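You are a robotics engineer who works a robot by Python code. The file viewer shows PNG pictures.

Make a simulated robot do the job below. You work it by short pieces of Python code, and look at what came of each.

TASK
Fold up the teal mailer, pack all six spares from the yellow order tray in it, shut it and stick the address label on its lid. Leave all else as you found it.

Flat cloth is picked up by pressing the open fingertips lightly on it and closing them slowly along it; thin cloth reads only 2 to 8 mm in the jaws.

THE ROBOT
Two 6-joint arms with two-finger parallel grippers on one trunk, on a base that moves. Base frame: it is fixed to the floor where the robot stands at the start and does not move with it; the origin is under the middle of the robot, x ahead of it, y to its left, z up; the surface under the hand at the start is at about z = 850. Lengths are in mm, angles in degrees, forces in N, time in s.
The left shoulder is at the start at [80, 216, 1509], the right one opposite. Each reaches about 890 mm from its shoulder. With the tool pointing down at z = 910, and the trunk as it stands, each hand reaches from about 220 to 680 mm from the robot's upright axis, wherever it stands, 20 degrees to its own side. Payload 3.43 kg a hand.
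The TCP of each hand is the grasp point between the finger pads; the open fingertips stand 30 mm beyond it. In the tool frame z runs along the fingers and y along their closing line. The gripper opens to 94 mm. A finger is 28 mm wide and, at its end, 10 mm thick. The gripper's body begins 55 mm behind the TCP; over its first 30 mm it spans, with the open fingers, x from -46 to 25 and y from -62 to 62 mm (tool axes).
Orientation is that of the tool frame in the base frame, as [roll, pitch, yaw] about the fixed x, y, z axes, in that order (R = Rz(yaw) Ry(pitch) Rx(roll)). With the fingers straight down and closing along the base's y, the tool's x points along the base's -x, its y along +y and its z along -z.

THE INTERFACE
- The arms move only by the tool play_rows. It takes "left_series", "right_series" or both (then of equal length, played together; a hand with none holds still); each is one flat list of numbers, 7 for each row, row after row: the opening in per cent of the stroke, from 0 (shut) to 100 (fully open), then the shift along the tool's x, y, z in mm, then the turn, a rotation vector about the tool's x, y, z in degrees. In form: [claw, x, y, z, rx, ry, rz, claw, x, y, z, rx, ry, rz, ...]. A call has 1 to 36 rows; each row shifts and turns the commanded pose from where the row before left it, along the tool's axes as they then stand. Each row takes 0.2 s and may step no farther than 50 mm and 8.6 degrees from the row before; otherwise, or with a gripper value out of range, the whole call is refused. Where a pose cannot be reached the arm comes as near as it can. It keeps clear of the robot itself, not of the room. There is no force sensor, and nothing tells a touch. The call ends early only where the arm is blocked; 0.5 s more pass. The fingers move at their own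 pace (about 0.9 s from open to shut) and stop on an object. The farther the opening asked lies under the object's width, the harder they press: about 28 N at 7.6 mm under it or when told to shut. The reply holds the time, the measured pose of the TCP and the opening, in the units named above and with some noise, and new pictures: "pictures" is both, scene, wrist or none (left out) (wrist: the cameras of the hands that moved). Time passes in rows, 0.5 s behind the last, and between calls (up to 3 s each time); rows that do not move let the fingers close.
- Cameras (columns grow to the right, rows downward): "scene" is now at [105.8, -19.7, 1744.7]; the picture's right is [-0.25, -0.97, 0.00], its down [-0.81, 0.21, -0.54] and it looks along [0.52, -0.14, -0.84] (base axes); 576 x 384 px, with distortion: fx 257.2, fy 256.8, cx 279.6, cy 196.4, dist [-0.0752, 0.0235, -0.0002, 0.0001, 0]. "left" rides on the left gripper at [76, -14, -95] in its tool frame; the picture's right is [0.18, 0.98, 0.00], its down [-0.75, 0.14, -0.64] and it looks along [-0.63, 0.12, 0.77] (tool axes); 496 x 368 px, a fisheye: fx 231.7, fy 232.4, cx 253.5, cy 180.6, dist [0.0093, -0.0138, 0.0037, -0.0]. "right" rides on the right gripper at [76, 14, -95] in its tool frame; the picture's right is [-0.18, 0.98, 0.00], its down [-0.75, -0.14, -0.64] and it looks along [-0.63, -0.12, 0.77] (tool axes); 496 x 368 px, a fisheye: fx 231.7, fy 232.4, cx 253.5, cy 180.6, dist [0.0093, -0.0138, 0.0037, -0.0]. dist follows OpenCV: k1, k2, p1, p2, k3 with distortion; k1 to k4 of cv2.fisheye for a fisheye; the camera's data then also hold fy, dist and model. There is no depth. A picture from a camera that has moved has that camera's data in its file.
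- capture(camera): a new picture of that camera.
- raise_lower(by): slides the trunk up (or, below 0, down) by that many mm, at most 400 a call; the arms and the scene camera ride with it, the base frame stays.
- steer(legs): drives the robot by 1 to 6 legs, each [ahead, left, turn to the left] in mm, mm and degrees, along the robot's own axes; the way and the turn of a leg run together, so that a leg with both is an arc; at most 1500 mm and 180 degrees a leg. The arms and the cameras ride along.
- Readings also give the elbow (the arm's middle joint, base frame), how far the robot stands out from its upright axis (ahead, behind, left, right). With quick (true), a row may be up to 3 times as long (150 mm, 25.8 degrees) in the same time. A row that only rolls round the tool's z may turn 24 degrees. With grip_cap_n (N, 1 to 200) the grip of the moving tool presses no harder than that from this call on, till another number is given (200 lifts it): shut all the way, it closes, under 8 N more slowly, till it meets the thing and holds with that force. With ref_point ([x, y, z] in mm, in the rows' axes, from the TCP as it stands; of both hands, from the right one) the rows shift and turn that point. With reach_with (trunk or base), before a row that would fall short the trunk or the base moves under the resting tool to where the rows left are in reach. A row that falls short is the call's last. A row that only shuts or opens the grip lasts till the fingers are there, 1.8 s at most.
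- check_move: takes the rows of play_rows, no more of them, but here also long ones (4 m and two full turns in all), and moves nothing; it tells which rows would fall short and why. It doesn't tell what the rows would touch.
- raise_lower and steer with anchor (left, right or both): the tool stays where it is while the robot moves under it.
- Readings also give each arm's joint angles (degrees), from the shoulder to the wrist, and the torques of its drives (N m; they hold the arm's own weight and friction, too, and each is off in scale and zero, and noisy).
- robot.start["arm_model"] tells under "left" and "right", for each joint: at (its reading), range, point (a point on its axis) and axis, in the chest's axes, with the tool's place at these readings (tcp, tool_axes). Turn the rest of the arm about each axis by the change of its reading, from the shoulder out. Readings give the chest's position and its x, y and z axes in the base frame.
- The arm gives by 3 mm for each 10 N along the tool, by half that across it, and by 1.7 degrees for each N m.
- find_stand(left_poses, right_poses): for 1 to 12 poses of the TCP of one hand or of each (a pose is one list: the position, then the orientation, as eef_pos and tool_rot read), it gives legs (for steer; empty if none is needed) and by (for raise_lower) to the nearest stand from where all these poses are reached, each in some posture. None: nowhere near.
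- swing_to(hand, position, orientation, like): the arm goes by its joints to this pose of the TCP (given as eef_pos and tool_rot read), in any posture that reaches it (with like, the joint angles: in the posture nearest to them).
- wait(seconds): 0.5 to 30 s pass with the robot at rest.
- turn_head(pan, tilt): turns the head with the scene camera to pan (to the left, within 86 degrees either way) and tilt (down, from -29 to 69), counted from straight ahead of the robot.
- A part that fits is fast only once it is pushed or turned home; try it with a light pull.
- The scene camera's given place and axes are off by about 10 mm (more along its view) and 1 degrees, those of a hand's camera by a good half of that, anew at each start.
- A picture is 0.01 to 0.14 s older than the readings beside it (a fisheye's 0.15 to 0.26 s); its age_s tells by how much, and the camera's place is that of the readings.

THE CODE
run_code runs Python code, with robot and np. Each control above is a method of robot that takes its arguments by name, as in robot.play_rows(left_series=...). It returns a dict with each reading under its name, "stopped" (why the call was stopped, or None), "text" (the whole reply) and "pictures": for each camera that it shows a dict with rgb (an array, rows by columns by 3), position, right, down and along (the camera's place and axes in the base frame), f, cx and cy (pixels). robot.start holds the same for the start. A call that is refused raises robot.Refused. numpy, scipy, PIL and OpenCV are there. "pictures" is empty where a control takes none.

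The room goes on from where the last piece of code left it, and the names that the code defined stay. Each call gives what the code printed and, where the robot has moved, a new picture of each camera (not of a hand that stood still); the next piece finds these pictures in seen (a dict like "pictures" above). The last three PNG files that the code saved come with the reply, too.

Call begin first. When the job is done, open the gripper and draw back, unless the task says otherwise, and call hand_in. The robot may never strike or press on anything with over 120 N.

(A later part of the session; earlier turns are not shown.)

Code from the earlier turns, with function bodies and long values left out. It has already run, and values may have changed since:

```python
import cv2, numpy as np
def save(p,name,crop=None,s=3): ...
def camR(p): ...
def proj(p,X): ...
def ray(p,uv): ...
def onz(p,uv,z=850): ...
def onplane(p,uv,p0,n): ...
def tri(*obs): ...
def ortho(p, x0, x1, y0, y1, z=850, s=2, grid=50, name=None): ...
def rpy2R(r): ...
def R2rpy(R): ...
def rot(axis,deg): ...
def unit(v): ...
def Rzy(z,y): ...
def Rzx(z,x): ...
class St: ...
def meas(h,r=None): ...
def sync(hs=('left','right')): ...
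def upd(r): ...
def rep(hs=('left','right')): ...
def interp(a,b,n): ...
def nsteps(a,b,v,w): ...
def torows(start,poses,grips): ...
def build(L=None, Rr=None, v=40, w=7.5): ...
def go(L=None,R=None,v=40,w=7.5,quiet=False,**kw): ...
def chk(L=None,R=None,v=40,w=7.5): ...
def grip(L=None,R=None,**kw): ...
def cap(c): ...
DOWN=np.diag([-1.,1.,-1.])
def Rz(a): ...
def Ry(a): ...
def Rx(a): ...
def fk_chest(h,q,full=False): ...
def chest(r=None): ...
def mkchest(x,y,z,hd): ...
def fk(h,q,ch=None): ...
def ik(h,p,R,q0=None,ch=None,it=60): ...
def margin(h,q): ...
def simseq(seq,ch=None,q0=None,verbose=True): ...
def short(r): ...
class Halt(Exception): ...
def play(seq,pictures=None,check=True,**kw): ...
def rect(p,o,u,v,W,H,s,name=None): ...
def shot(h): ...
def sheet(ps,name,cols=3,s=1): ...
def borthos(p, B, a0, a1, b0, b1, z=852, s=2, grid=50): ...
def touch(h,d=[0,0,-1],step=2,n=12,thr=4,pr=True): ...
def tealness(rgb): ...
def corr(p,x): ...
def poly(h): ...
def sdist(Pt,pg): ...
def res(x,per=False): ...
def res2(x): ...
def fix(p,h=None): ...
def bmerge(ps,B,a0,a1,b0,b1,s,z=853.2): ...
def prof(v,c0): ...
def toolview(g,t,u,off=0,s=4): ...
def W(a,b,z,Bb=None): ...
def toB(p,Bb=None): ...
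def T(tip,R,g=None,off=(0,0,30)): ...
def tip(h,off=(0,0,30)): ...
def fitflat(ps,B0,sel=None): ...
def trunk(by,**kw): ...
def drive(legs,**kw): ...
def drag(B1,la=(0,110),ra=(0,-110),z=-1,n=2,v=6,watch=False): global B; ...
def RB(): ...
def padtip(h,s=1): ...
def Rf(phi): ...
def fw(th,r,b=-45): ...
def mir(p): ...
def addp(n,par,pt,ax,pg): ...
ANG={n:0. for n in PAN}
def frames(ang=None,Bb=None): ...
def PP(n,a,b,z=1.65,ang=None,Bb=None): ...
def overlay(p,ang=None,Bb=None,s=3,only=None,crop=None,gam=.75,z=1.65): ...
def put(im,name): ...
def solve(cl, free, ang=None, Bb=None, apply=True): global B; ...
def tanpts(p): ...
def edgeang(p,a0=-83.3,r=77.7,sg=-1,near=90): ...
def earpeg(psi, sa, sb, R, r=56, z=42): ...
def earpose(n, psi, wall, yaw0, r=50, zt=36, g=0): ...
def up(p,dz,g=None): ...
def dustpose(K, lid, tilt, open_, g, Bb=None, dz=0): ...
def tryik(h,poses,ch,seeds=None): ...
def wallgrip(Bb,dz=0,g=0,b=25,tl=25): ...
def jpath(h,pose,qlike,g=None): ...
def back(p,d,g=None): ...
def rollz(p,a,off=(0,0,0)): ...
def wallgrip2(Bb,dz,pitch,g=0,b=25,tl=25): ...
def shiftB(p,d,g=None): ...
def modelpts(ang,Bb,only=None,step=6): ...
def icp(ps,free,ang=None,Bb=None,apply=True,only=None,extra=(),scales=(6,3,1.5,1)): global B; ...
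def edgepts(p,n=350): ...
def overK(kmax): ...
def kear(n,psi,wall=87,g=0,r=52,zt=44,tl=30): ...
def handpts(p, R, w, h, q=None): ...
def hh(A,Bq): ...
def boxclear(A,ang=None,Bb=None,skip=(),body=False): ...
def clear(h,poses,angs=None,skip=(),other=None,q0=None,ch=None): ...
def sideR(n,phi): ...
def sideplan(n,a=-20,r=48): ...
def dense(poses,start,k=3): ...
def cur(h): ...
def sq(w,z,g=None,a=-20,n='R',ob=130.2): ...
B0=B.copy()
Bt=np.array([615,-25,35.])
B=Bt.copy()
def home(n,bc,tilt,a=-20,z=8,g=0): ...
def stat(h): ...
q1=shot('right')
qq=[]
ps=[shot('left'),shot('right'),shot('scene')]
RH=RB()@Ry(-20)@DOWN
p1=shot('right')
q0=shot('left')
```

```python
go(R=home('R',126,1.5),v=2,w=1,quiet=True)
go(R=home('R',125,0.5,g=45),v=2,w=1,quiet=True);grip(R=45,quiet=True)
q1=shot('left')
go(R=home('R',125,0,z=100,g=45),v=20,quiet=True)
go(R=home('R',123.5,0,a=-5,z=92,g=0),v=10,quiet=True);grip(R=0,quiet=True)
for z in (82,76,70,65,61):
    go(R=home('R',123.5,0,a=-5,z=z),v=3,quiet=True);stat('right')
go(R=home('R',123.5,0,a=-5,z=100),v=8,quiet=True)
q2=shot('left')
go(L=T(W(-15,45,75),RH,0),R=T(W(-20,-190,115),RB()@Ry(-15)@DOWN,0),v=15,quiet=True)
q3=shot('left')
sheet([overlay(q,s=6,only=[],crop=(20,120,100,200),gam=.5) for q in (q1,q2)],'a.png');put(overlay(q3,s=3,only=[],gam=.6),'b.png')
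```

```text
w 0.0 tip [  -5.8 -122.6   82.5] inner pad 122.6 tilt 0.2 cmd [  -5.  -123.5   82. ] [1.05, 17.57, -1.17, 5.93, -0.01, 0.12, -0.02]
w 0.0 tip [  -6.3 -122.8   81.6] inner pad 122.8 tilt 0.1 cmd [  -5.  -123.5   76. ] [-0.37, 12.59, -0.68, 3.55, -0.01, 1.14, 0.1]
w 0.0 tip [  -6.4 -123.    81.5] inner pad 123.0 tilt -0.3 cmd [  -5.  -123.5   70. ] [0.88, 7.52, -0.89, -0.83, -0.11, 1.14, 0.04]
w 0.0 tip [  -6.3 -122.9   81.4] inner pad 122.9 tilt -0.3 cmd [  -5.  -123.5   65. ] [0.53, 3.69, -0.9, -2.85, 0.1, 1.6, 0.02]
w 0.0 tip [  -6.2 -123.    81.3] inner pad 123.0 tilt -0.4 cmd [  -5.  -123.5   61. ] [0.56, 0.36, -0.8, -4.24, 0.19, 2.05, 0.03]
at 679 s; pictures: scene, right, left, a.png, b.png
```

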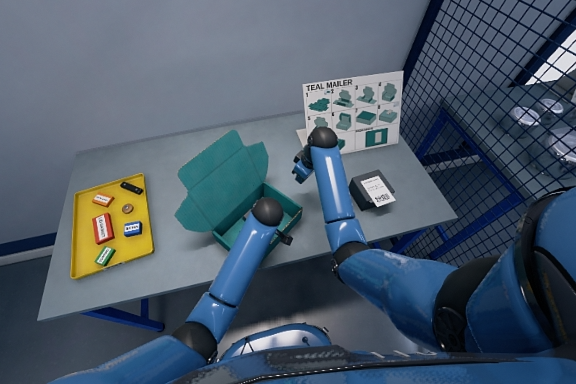

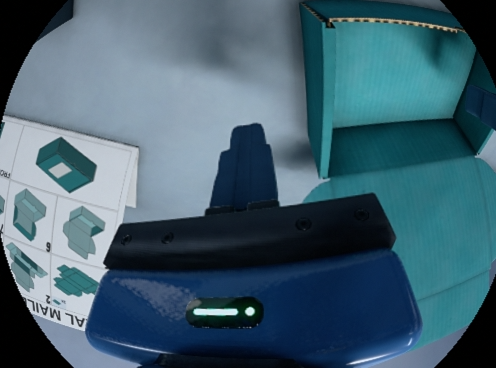

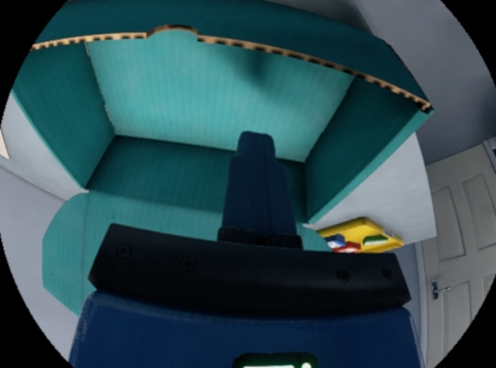

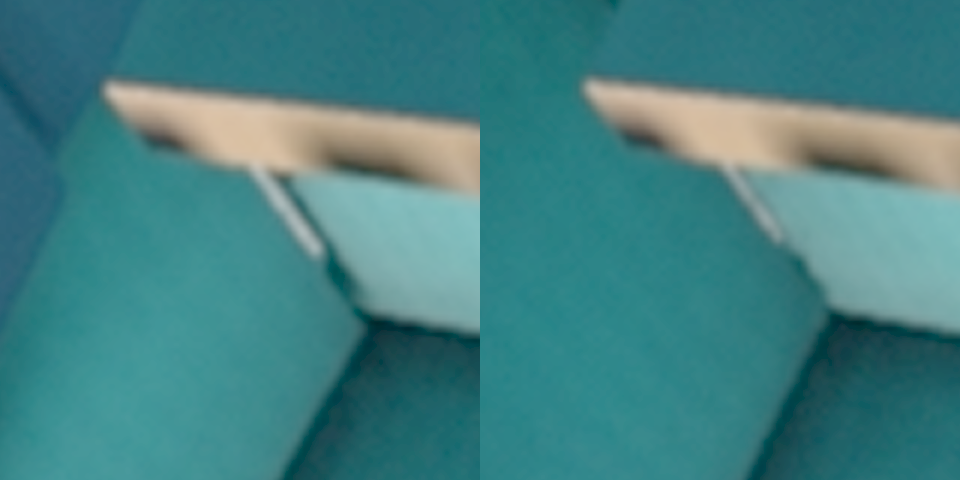

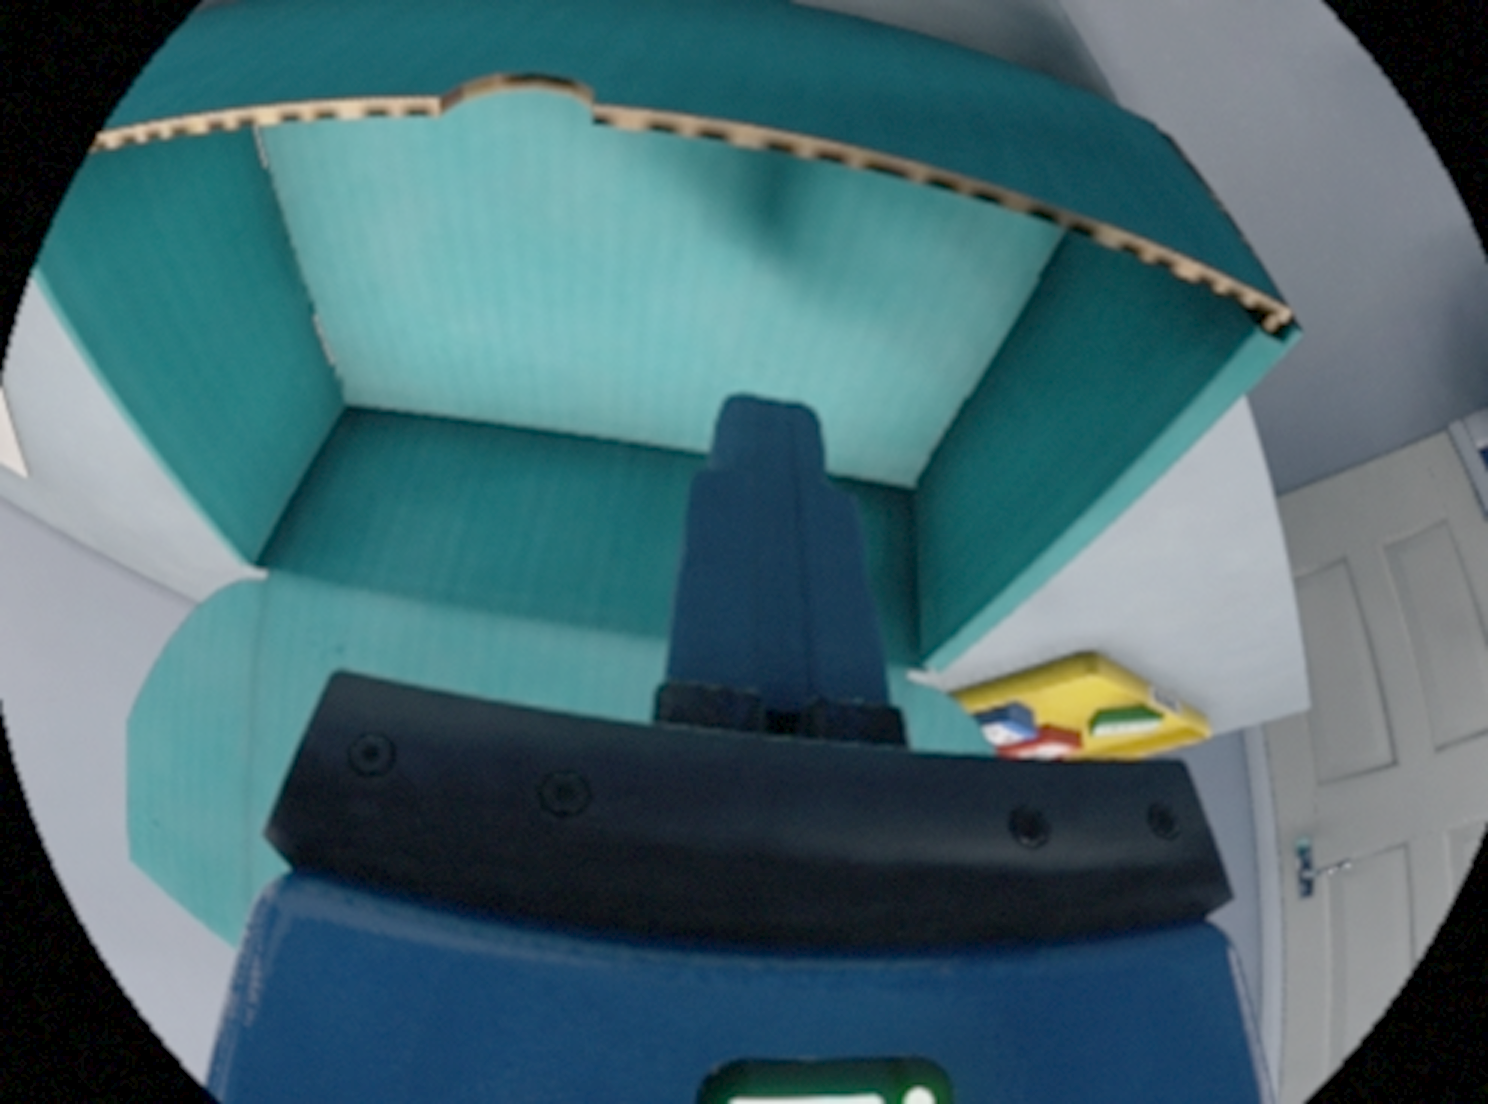

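```python
def home2(bc,tilt,z,g=0,a=-28,pitch=18): return T(W(a,-bc,z),RB()@Rx(-tilt)@Ry(pitch)@DOWN,g)
go(L=[T(W(0,58,60),RH,0),T(W(5,58,20),RH,0)],R=[home2(118,0,100,45),home2(118,0,60,45)],quiet=True)
go(L=T(W(8,58,-2),RH,0),R=home2(118,0,20,45),v=8)
go(R=home2(122,0,20,20),v=2,quiet=True)
go(R=home2(125,0,20,0),v=2,quiet=True);grip(R=0,quiet=True);stat('right')
go(R=home2(128.5,3.5,20,0),v=2,w=1,quiet=True);stat('right')
qq=[shot('left')]
grip(R=0,grip_cap_n=12,quiet=True);stat('right')
for z in (14,8,2,-3,-8):
    go(R=home2(128,3.5,z,0),v=3,quiet=True);stat('right')
qq.append(shot('left'))
sheet([overlay(q,s=6,only=[],crop=(20,100,110,200),gam=.5) for q in qq],'a.png')
```

```text
right small margin 0.7 [  -9.3   31.6    0.    66.6   -8.4 -114.3  -28. ]
left p [575.3  23.1 884.9] z [0.29, 0.19, -0.94] y [-0.57, 0.82, -0.01] err [-1.3 -1.4  8.7] ang 0.4 w 0.0 q [-39, 12, 0, 79, -19, -86, 74]
right p [ 662.4 -128.1  897.9] z [-0.25, -0.18, -0.95] y [-0.57, 0.82, -0.0] err [-0.8  1.5 -0.6] ang 0.1 w 42.1 q [-9, 34, 0, 48, -8, -98, -26]
w 13.0 tip [ -27.8 -125.3   20.2] inner pad 118.8 tilt -0.2 cmd [ -28. -125.   20.] [-1.25, 18.1, -0.99, 5.06, 0.56, -0.5, -0.01]
w 13.5 tip [ -28.2 -126.2   20.1] inner pad 119.5 tilt -1.3 cmd [ -28.  -128.5   20. ] [-0.35, 19.8, -1.08, 5.71, -1.36, 0.35, 0.25]
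w 14.4 tip [ -29.8 -126.9   19.6] inner pad 119.7 tilt -2.4 cmd [ -28.  -128.5   20. ] [0.37, 19.11, -1.09, 4.43, -0.62, -0.18, 0.24]
w 14.8 tip [ -29.6 -127.1   19.1] inner pad 119.7 tilt -2.8 cmd [ -28. -128.   14.] [-0.13, 13.73, -0.96, 2.94, -0.15, 1.09, 0.14]
w 15.6 tip [ -28.  -126.7   14.6] inner pad 118.9 tilt -2.8 cmd [ -28. -128.    8.] [0.29, 12.79, -0.73, 2.54, -0.01, 1.45, 0.13]
w 15.6 tip [ -27.4 -127.6    9.3] inner pad 119.8 tilt -2.7 cmd [ -28. -128.    2.] [-0.74, 12.45, -1.19, 2.43, 0.16, 1.24, 0.24]
w 14.9 tip [ -26.  -128.3    8.2] inner pad 120.8 tilt -2.5 cmd [ -28. -128.   -3.] [-0.56, 9.92, -0.53, 0.88, 0.36, 1.93, 0.16]
w 14.9 tip [ -26.  -128.3    8. ] inner pad 120.9 tilt -2.6 cmd [ -28. -128.   -8.] [-1.4, 7.52, -0.27, -0.55, 0.72, 3.85, 0.33]
at 693 s; pictures: scene, right, left, a.png
```

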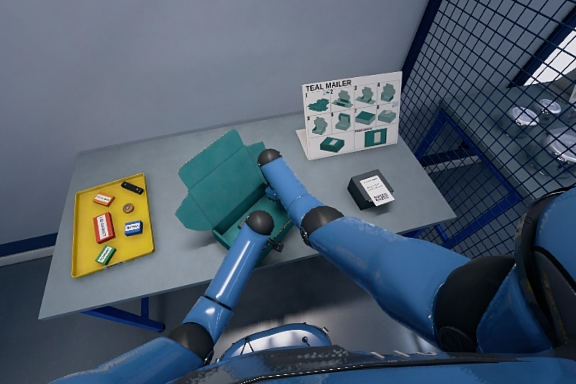

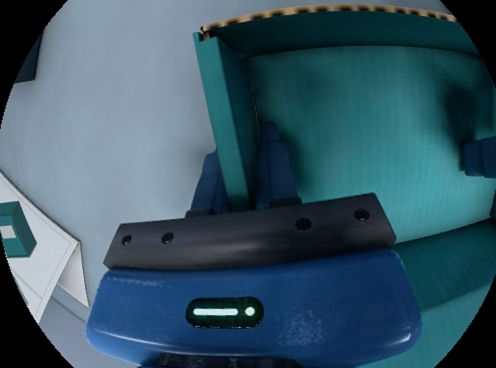

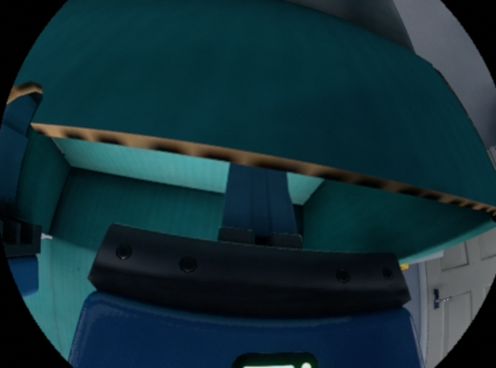

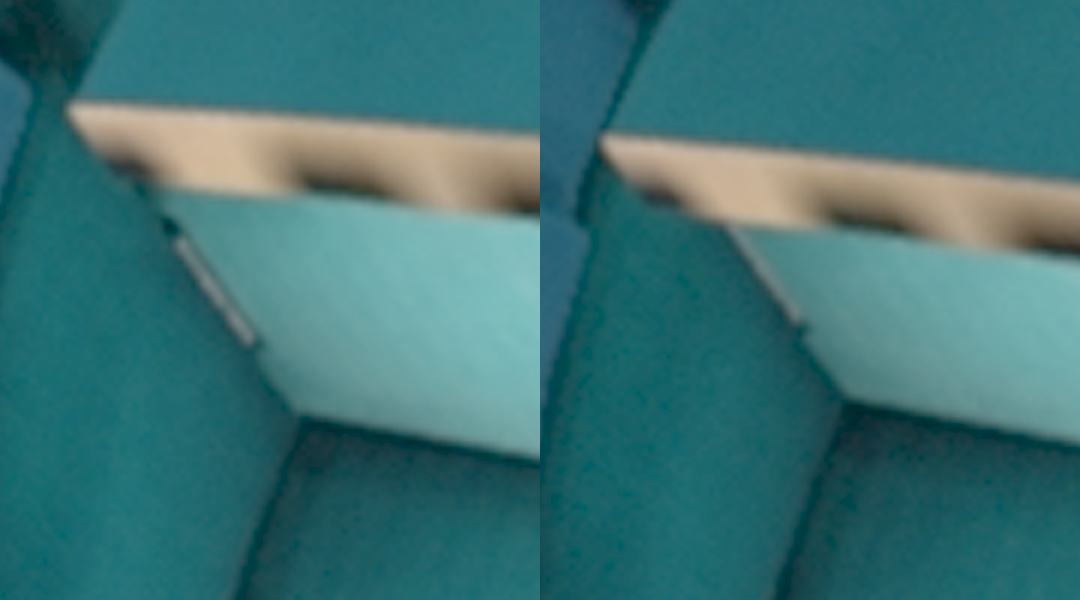

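```python
go(R=home2(128,3.5,10,0),v=4,quiet=True)
go(R=home2(128,3.5,30,0,a=-34,pitch=29),v=4,w=2,quiet=True);stat('right')
for z in (24,18,12,6,0):
    go(R=home2(128,3.5,z,0,a=-34,pitch=29),v=3,quiet=True);stat('right')
qq=[qq[-1],shot('left')]
sheet([overlay(q,s=6,only=[],crop=(20,100,110,200),gam=.5) for q in qq],'a.png')
```

```text
w 14.2 tip [ -33.  -127.4   28.3] inner pad 120.3 tilt -2.8 cmd [ -34. -128.   30.] [-0.16, 23.68, -1.02, 5.57, -0.43, -1.29, 0.38]
w 14.4 tip [ -34.2 -129.3   23. ] inner pad 122.1 tilt -2.4 cmd [ -34. -128.   24.] [-2.02, 22.35, -0.86, 4.88, 0.18, -1.04, 0.23]
right IK FAIL row 0 of 2 p [ 667.4 -136.9  897.2] e 3 q [-11.   49.4   0.   15.  -14.2 -90.2 -19.8]
Traceback (most recent call last):
  File "code94", line 5, in <module>
    go(R=home2(128,3.5,z,0,a=-34,pitch=29),v=3,quiet=True);stat('right')
    ~~^^^^^^^^^^^^^^^^^^^^^^^^^^^^^^^^^^^^^^^^^^^^^^^^^^^^
Halt: ik
at 697 s; pictures: scene, right
```

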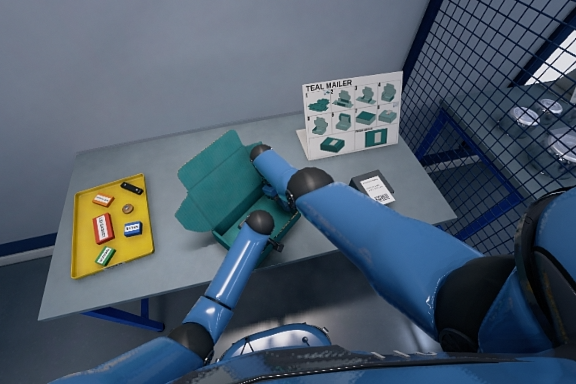

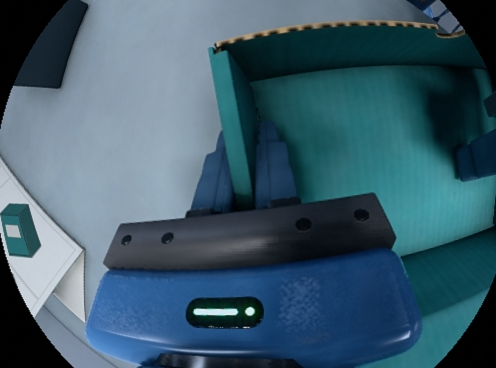

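```python
cl=cur('left')
go(L=up(cl,5),v=3,quiet=True)
trunk(-35,anchor='both')
go(L=cl,R=home2(128,3.5,24,0,a=-34,pitch=29),v=3,quiet=True);stat('right')
for z in (18,12,6,1):
    go(R=home2(128,3.5,z,0,a=-34,pitch=29),v=3,quiet=True);stat('right')
qq=[qq[-1],shot('left')]
sheet([overlay(q,s=6,only=[],crop=(20,100,110,200),gam=.5) for q in qq],'a.png')
```

```text
chest [102.0, 36.0, 1421.1] None
w 14.9 tip [ -35.  -126.5   23.8] inner pad 119.1 tilt -2.8 cmd [ -34. -128.   24.] [-2.72, 20.35, -1.11, 4.89, -0.12, -1.94, 0.25]
w 15.0 tip [ -34.4 -128.8   22.7] inner pad 121.3 tilt -3.1 cmd [ -34. -128.   18.] [-3.07, 16.47, -1.16, 4.15, 0.46, 0.09, 0.25]
w 15.4 tip [ -34.8 -128.    22.1] inner pad 120.3 tilt -3.2 cmd [ -34. -128.   12.] [-4.01, 11.21, -1.18, 1.38, 1.67, 1.92, 0.11]
w 15.8 tip [ -32.8 -129.    17.6] inner pad 121.1 tilt -3.3 cmd [ -34. -128.    6.] [-3.72, 8.81, -1.18, -0.42, 1.57, 2.55, 0.2]
STOPPED: stopped in row 2 (right hand): the arm was blocked; the commanded pose is now the measured one []
right p [ 678.  -135.4  891.8] z [-0.31, -0.26, -0.91] y [-0.57, 0.82, -0.04] err [10.6  1.5 14.6] ang 5.1 w 14.7 q [-10, 39, 0, 42, -12, -103, -25]
STOPPED stopped in row 2 (right hand): the arm was blocked; the commanded pose is now the measured one
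Traceback (most recent call last):
  File "code95", line 7, in <module>
    go(R=home2(128,3.5,z,0,a=-34,pitch=29),v=3,quiet=True);stat('right')
    ~~^^^^^^^^^^^^^^^^^^^^^^^^^^^^^^^^^^^^^^^^^^^^^^^^^^^^
Halt: stopped
at 704 s; pictures: scene, right, left
```

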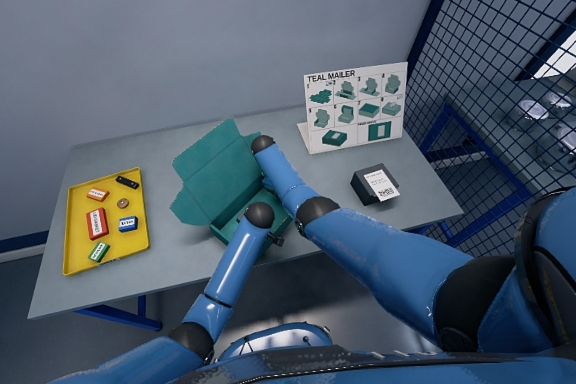

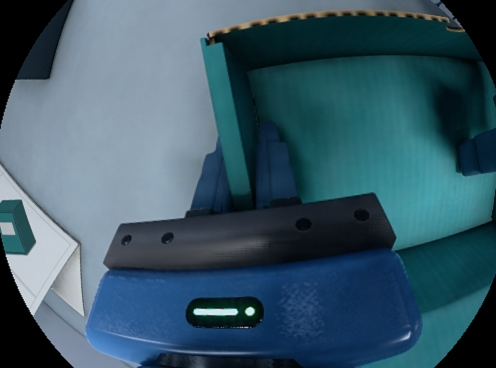

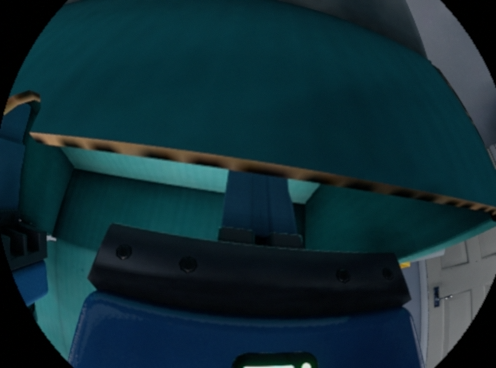

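```python
stat('right')
qq=[shot('left')]
grip(R=45,grip_cap_n=200,quiet=True)
go(R=up(cur('right'),12),v=4,quiet=True)
qq.append(shot('left'))
sheet([overlay(q,s=7,only=[],crop=(20,110,110,200),gam=.5) for q in qq],'a.png')
```

```text
w 14.7 tip [ -22.1 -132.4   14.4] inner pad 125.1 tilt -2.3 cmd [ -22.1 -132.4   14.4] [0.42, 16.79, -1.0, 3.01, -0.28, -0.93, 0.45]
at 708 s; pictures: scene, right, a.png
```

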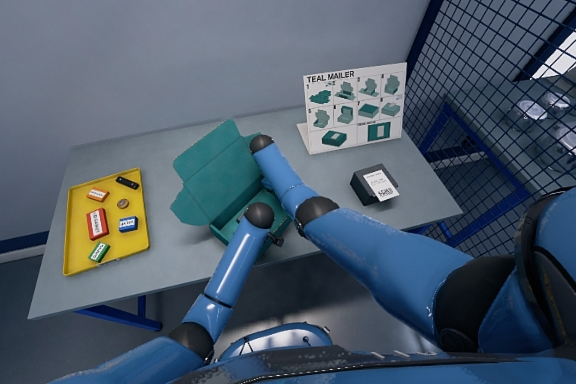

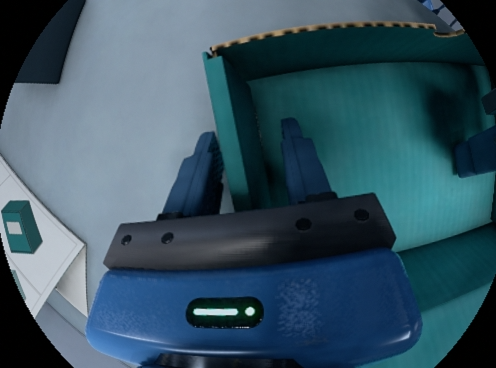

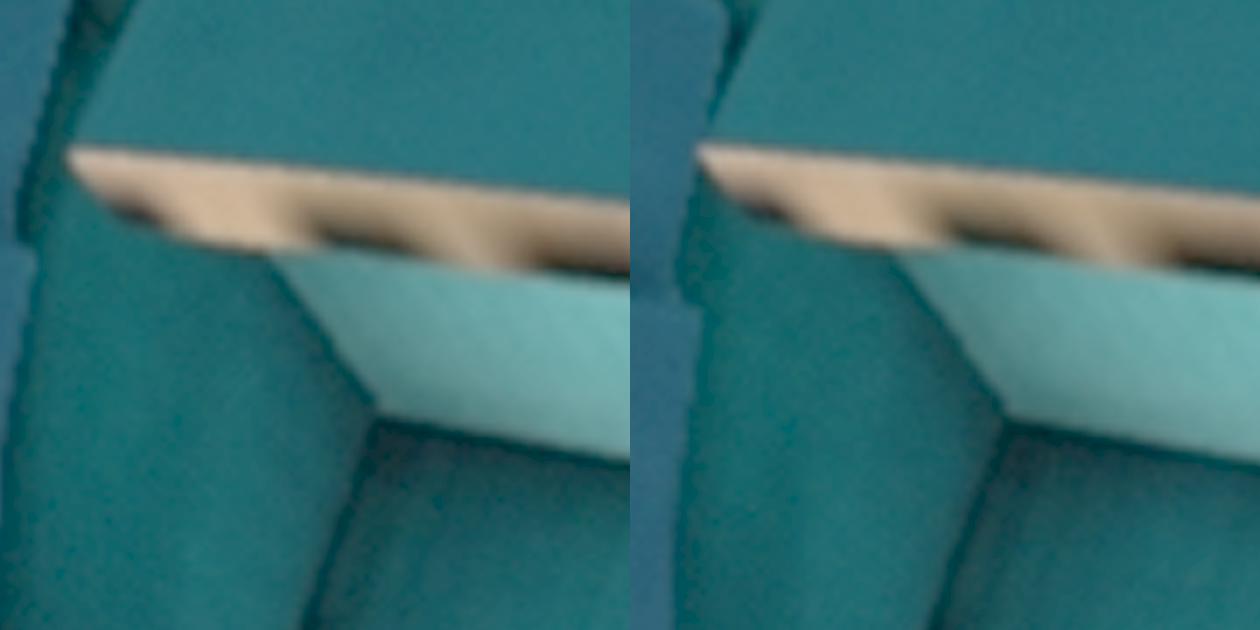

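```python
ANG.update(iR=90)
go(R=[home2(128,0,50,45,a=-28,pitch=12),home2(128,0,95,45,a=-15,pitch=0)],L=[T(W(5,58,30),RH,0),T(W(-10,70,100),RH,0)],v=12,quiet=True)
go(R=T(W(-10,-128,100),RB()@Ry(-12)@DOWN,0),quiet=True)
ps=[shot('left'),shot('right'),shot('scene')]
icp(ps,['x','y','yaw','K','lid','F'],scales=(4,3,2,1))
go(R=home('R',122.5,0,a=-5,z=90),quiet=True)
for z in (80,72,66):
    go(R=home('R',122.5,0,a=-5,z=z),v=3,quiet=True);stat('right')
go(R=T(W(-10,-128,100),RB()@Ry(-12)@DOWN,0),v=10,quiet=True)
sheet([overlay(ps[0],s=1.6),overlay(ps[1],s=1.6)],'a.png',2)
```

```text
{'x': (615.1, 0.4), 'y': (-21.8, 0.3), 'yaw': (35.5, 0.0), 'K': (85.2, 0.5), 'lid': (-17.6, 0.6), 'F': (90.5, 0.4)} med 0.79
w 0.0 tip [  -9.  -118.4   80.5] inner pad 118.4 tilt -0.6 cmd [  -5.  -122.5   80. ] [0.0, 14.82, -0.68, 4.9, 0.2, 0.17, 0.08]
w 0.0 tip [  -8.2 -117.9   78.8] inner pad 117.9 tilt -0.9 cmd [  -5.  -122.5   72. ] [-1.06, 10.2, -0.97, 1.12, 0.81, 1.15, 0.16]
w 0.0 tip [  -8.1 -118.6   78.3] inner pad 118.6 tilt -1.3 cmd [  -5.  -122.5   66. ] [0.63, 4.39, -1.01, -1.73, 0.42, 0.69, -0.01]
at 718 s; pictures: scene, right, left, a.png
```

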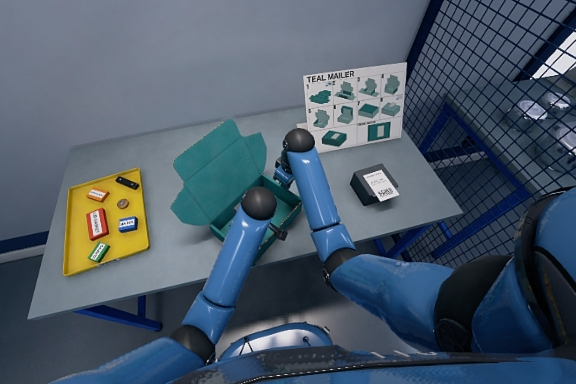

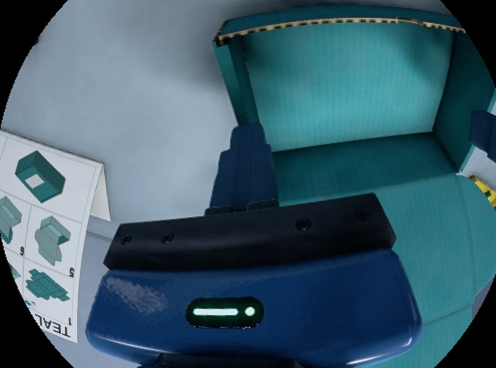

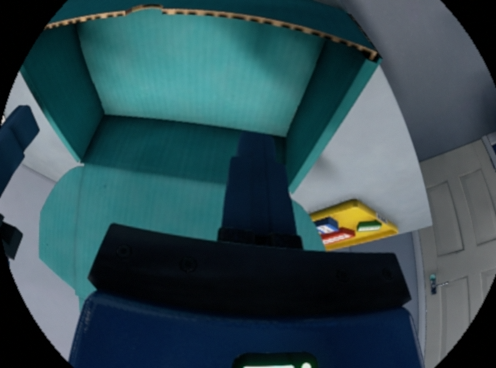

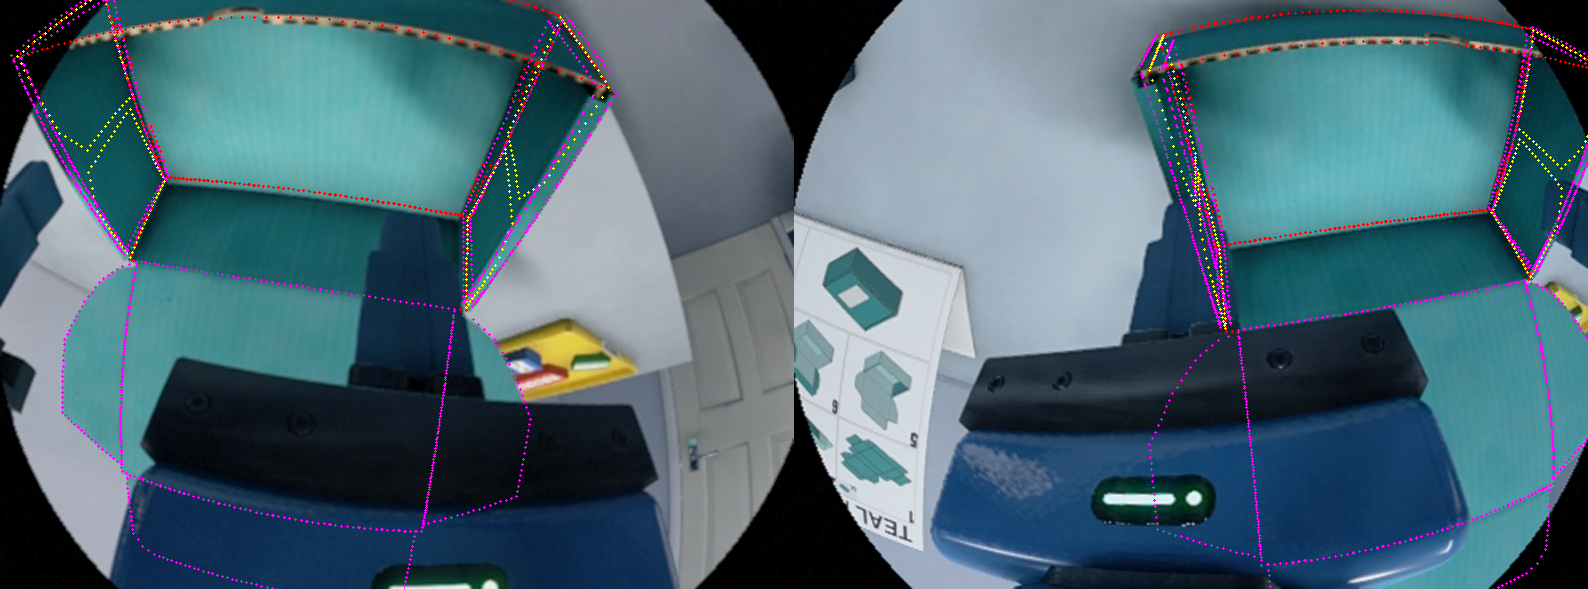

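```python
go(L=[T(W(-80,170,130),RB()@Ry(-25)@DOWN,100),([500,330,1000],Ry(-25)@DOWN,100)],quiet=True)
def rwall(Bb,z=52,g=0,a=-15): return T(W(a,-124.8,z,Bb),Rz(Bb[2])@DOWN,g)
B0=B.copy();B0[:2]+=(RB()@[3,0,0])[:2];Bt=np.array([630,50,0.])
go(R=[rwall(B0,92,40),rwall(B0,52,40)],v=15,quiet=True);grip(R=0,grip_cap_n=15)
go(R=[rwall(B0+(Bt-B0)*k/6,52.5) for k in range(1,7)],v=12,w=4)
grip(R=40,grip_cap_n=200,quiet=True);B=Bt.copy()
go(R=[rwall(Bt,95,40),T(W(-60,-170,130),Ry(-20)@Rx(10)@DOWN,100)],quiet=True)
trunk(85)
go(L=T(W(-60,160,140),Ry(-10)@Rx(-15)@DOWN,100),R=T(W(-60,-160,140),Ry(-10)@Rx(15)@DOWN,100),quiet=True)
ps=[shot('left'),shot('right'),shot('scene')]
icp(ps,['x','y','yaw','K','lid','F'],{'K':89,'F':88,'lid':-21},scales=(4,3,2,1))
sheet([overlay(ps[0],s=1.6),overlay(ps[1],s=1.6)],'a.png',2)
```

```text
left IK FAIL row 2 of 11 p [469.4  53.  999.9] e 5 q [ -48.4    0.7    0.   120.5  -26.5 -115.    71.1]
Traceback (most recent call last):
  File "code98", line 2, in <module>
    go(L=[T(W(-80,170,130),RB()@Ry(-25)@DOWN,100),([500,330,1000],Ry(-25)@DOWN,100)],quiet=True)
    ~~^^^^^^^^^^^^^^^^^^^^^^^^^^^^^^^^^^^^^^^^^^^^^^^^^^^^^^^^^^^^^^^^^^^^^^^^^^^^^^^^^^^^^^^^^^
Halt: ik
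at 718 s; pictures: none, as the robot has not moved
```

```python
trunk(85,anchor='both')
go(L=[T(W(-40,170,125),RB()@Ry(-25)@DOWN,100),([520,330,1000],Ry(-25)@DOWN,100)],quiet=True)
def rwall(Bb,z=52,g=0,a=-15): return T(W(a,-124.8,z,Bb),Rz(Bb[2])@DOWN,g)
B0=B.copy();B0[:2]+=(RB()@[3,0,0])[:2];Bt=np.array([630,50,0.])
go(R=[rwall(B0,92,40),rwall(B0,52,40)],v=15,quiet=True);grip(R=0,grip_cap_n=15)
go(R=[rwall(B0+(Bt-B0)*k/6,52.5) for k in range(1,7)],v=12,w=4)
grip(R=40,grip_cap_n=200,quiet=True);B=Bt.copy()
go(R=[rwall(Bt,95,40),T(W(-60,-170,130),Ry(-20)@Rx(10)@DOWN,100)],quiet=True)
go(L=T(W(-60,160,140),Ry(-10)@Rx(-15)@DOWN,100),R=T(W(-60,-160,140),Ry(-10)@Rx(15)@DOWN,100),quiet=True)
ps=[shot('left'),shot('right'),shot('scene')]
icp(ps,['x','y','yaw','K','lid','F'],{'K':89,'F':88,'lid':-21},scales=(4,3,2,1))
sheet([overlay(ps[0],s=1.6),overlay(ps[1],s=1.6)],'a.png',2)
```

```text
chest [103.2, 38.5, 1501.8] None
right p [ 678.1 -131.8  931.3] z [-0.0, -0.0, -1.0] y [-0.58, 0.82, 0.0] err [ 0.2 -1.4 -0.7] ang 0.3 w 12.6 q [-6, 24, 0, 63, 0, -88, -30]
right p [614.6 -73.8 934.8] z [0.0, 0.0, -1.0] y [-0.01, 1.0, 0.0] err [-0.4  1.   2.3] ang 0.3 w 12.1 q [-14, 14, 0, 78, 0, -93, 13]
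{'x': (625.0, 0.3), 'y': (51.4, 0.2), 'yaw': (0.0, 0.1), 'K': (85.1, 0.3), 'lid': (-17.2, 0.4), 'F': (90.5, 0.2)} med 0.32
at 734 s; pictures: scene, right, left, a.png
```

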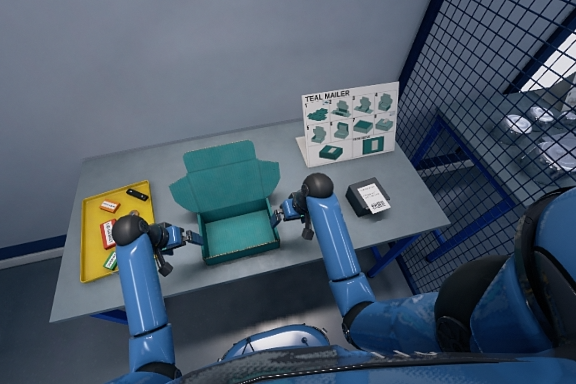

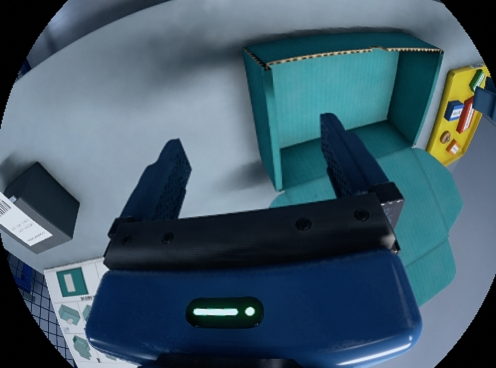

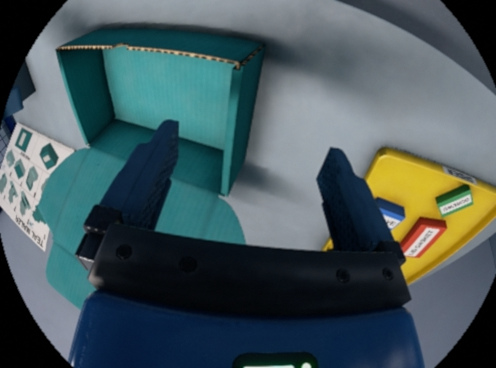

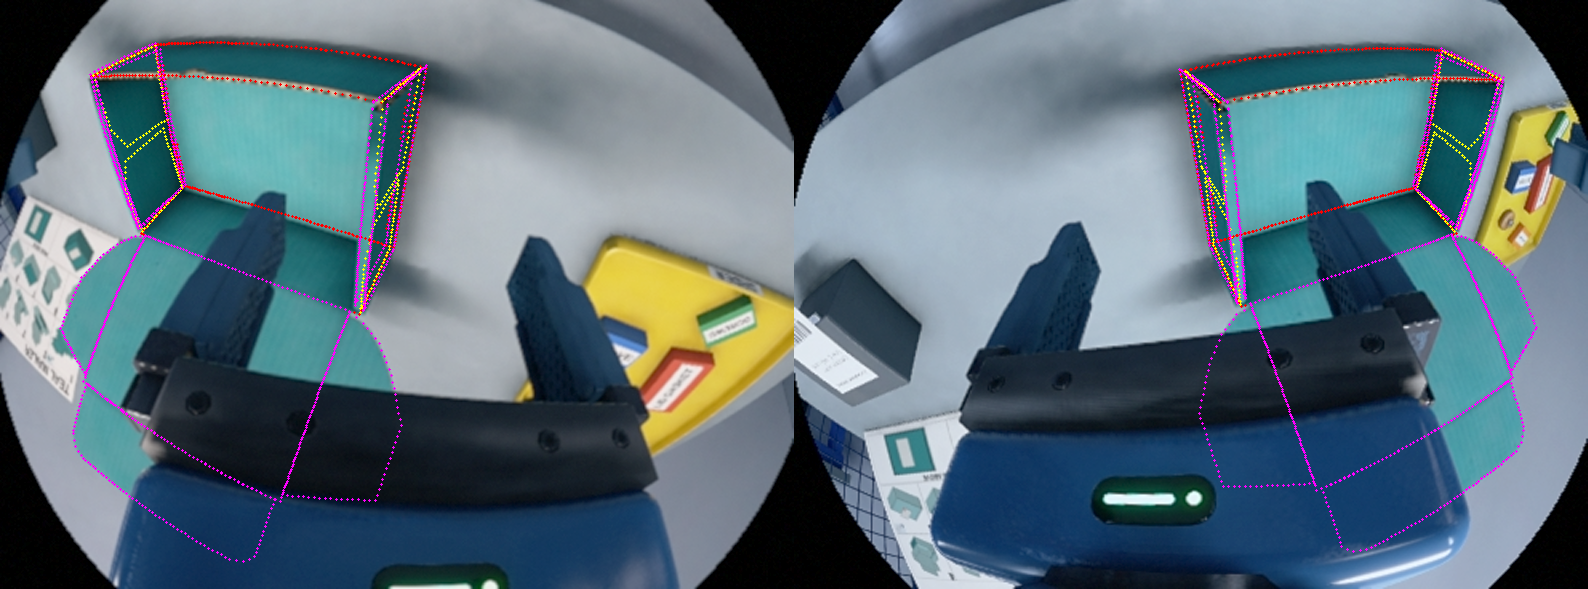

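```python
B=np.array([627.5,51.4,0.]);ANG.update(F=88.5,K=87.5,lid=-19.5)
go(L=([520,330,1030],Ry(-20)@DOWN,100),R=([450,-330,1020],Ry(-20)@DOWN,100),quiet=True)
drive([[110,170,0]]);trunk(-50)
IT=[]
for p,yaw,t in (([690,500,1020],0,-5),([800,500,1010],0,-5),([880,490,990],0,-20),([800,470,1000],60,-10),([800,540,1000],-60,-10)):
    go(L=(p,Ry(t)@Rz(yaw)@DOWN,100),quiet=True);IT.append(shot('left'))
sheet(IT+[shot('scene')],'a.png',3)
```

```text
base [215.2, 202.4, -0.3] None
chest [213.2, 200.8, 1453.7] None
left small margin 0.7 [  12.6    8.9    0.   110.3    1.2 -114.3  -11.9]
left small margin 3.2 [  11.6   14.     0.   102.8    1.1 -111.8  -11. ]
at 753 s; pictures: scene, right, left, a.png
```

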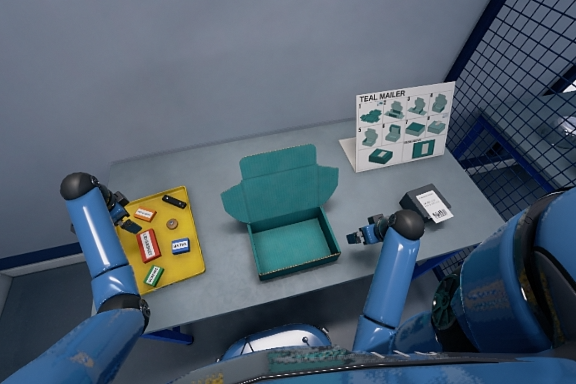

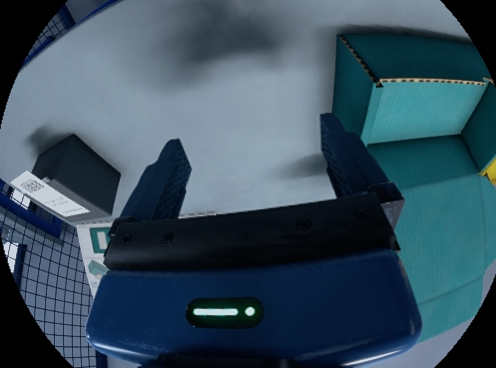

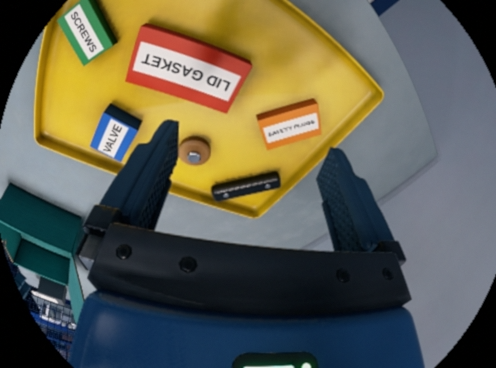

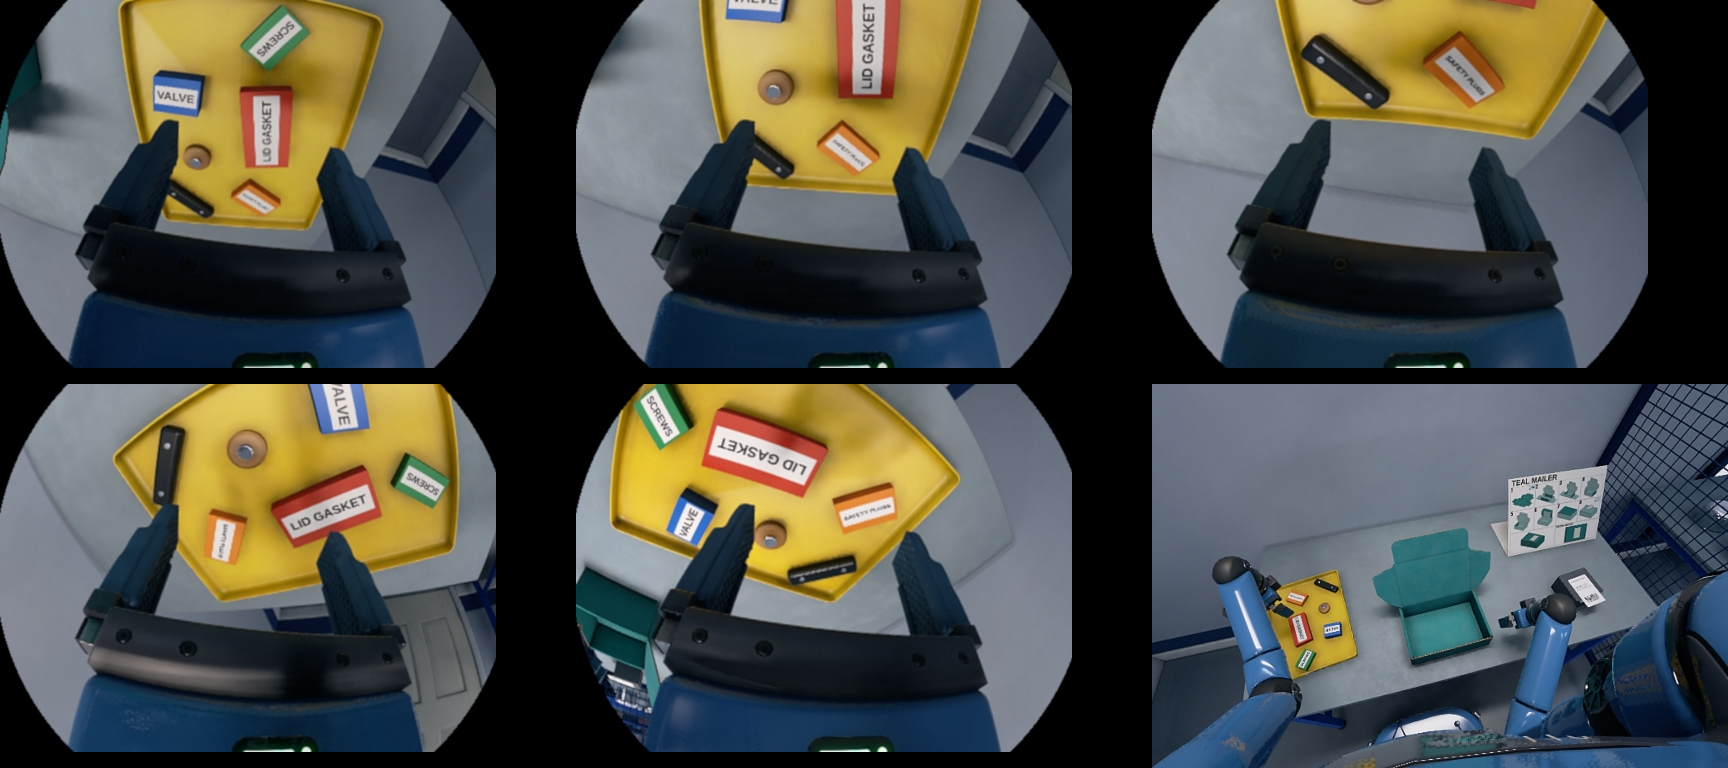

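```python
items={'screws':(640,520,[0,3,4],22),'valve':(722,425,[0,3,4],22),'gasket':(752,535,[0,1,3,4],25),'knob':(815,450,[0,1,3,4],9),'plugs':(885,550,[1,2,3,4],20),'handle':(915,440,[2,3,4],14)}
tiles=[];ZI={}
for n,(x_,y_,vs,r_) in items.items():
    best=[]
    for z in np.arange(852,910,1.):
        ims=[cv2.cvtColor(ortho(fix(IT[v]),x_-r_,x_+r_,y_-r_,y_+r_,z,s=1.5,grid=0),cv2.COLOR_RGB2GRAY).astype(float) for v in vs]
        ims=[(i-i.mean())/i.std() for i in ims]
        best.append((np.mean([(a*b).mean() for i,a in enumerate(ims) for b in ims[:i]]),z))
    sc,z=max(best);ZI[n]=z;print(n,z,round(sc,2))
    v={'screws':0,'valve':0,'gasket':4,'knob':1,'plugs':2,'handle':2}[n]
    tiles.append(ortho(fix(IT[v]),x_-75,x_+75,y_-75,y_+75,z,s=3.4,grid=20))
sheet(tiles,'a.png',3)
```

```text
screws 869.0 0.75
valve 877.0 0.8
gasket 872.0 0.87
knob 859.0 0.45
plugs 866.0 0.86
handle 852.0 0.93
at 753 s; pictures: a.png
```

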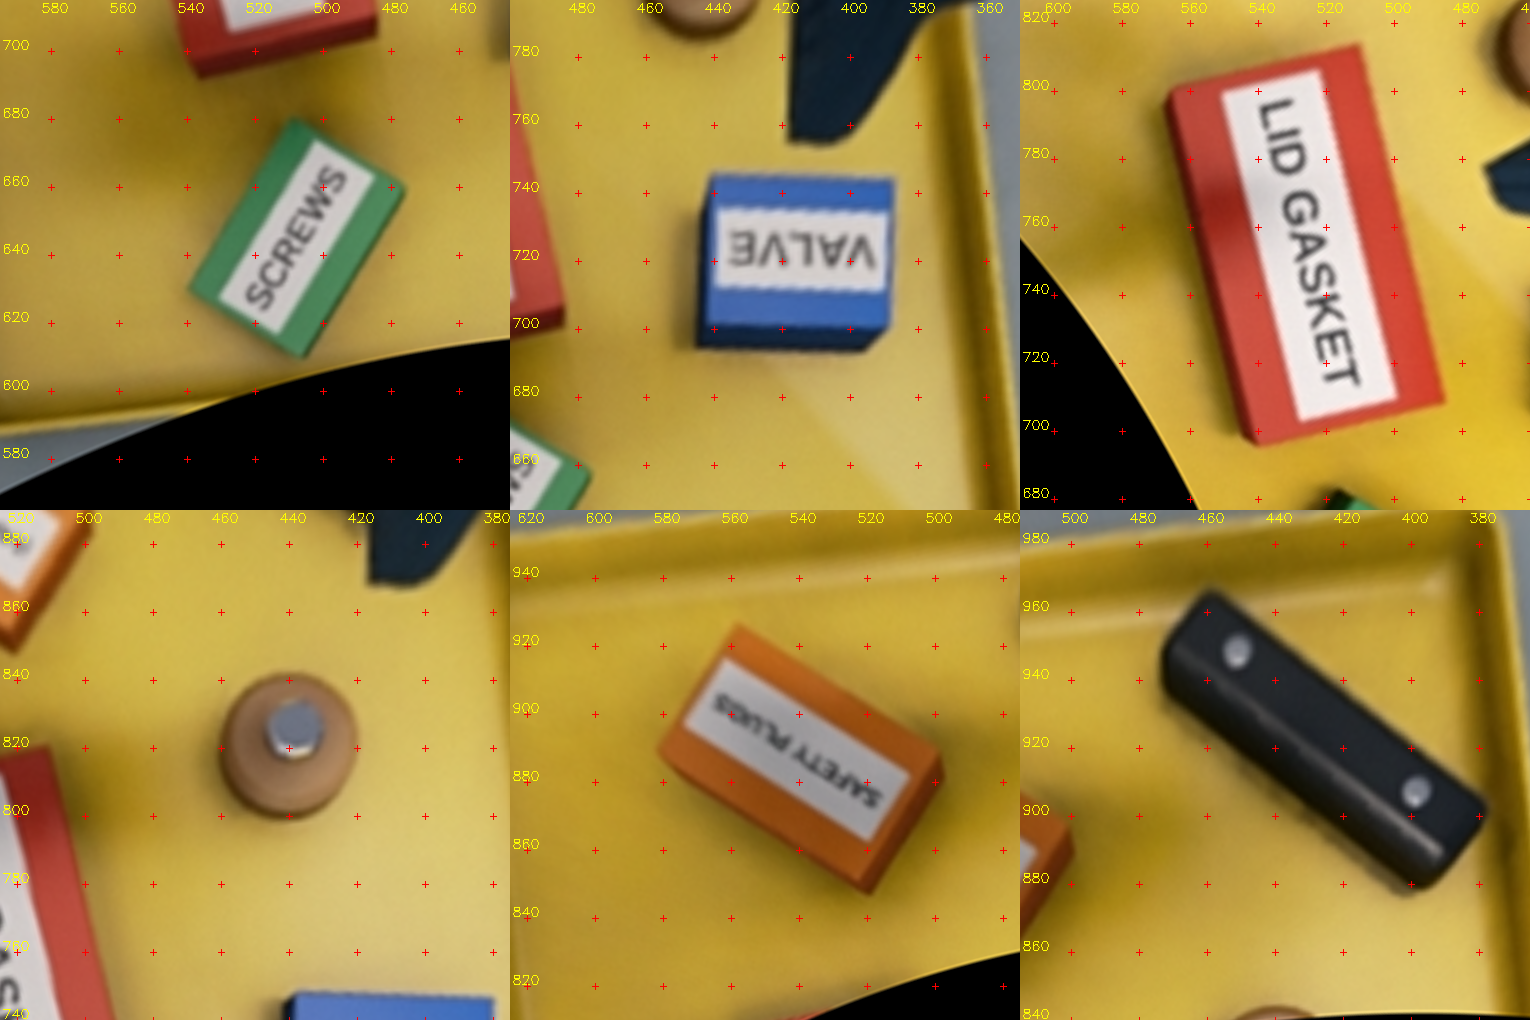

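```python
import inspect
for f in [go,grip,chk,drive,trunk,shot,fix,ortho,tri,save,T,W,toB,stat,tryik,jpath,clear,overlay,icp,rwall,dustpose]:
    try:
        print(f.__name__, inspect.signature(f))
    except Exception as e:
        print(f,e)
print(stat('left') if True else None)
print(stat('right'))
print(B,ANG)
ps=shot('scene'); pl=shot('left'); pr=shot('right')
save(ps['rgb'],'a.png') if False else None
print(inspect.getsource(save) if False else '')
import os
print(os.listdir('.'))
```

```text
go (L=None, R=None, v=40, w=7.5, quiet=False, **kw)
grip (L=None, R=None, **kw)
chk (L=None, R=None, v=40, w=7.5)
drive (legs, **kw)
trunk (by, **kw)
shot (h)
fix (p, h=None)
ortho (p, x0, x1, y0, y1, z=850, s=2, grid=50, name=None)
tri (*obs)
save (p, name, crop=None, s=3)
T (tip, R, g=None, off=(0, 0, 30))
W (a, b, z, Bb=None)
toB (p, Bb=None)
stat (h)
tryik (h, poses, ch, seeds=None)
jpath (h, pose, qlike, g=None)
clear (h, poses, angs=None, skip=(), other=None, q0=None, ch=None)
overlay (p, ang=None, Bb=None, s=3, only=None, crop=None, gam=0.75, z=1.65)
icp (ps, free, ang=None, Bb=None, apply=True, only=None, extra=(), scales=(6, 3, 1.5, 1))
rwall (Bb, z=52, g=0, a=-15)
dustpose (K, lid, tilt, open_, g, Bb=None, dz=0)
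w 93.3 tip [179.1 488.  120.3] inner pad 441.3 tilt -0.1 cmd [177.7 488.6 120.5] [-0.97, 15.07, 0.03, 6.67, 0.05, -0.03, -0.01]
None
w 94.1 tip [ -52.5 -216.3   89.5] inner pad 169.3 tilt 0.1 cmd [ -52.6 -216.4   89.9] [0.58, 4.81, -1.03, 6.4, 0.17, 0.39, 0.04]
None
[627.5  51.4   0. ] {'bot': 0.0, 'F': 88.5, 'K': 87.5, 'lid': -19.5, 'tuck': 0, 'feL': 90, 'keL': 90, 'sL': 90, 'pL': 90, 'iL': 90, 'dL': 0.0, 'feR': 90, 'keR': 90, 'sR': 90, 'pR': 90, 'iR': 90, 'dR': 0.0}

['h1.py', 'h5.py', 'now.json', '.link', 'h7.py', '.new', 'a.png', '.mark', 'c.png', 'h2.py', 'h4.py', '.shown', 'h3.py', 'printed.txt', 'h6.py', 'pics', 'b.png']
at 755 s; pictures: scene
```

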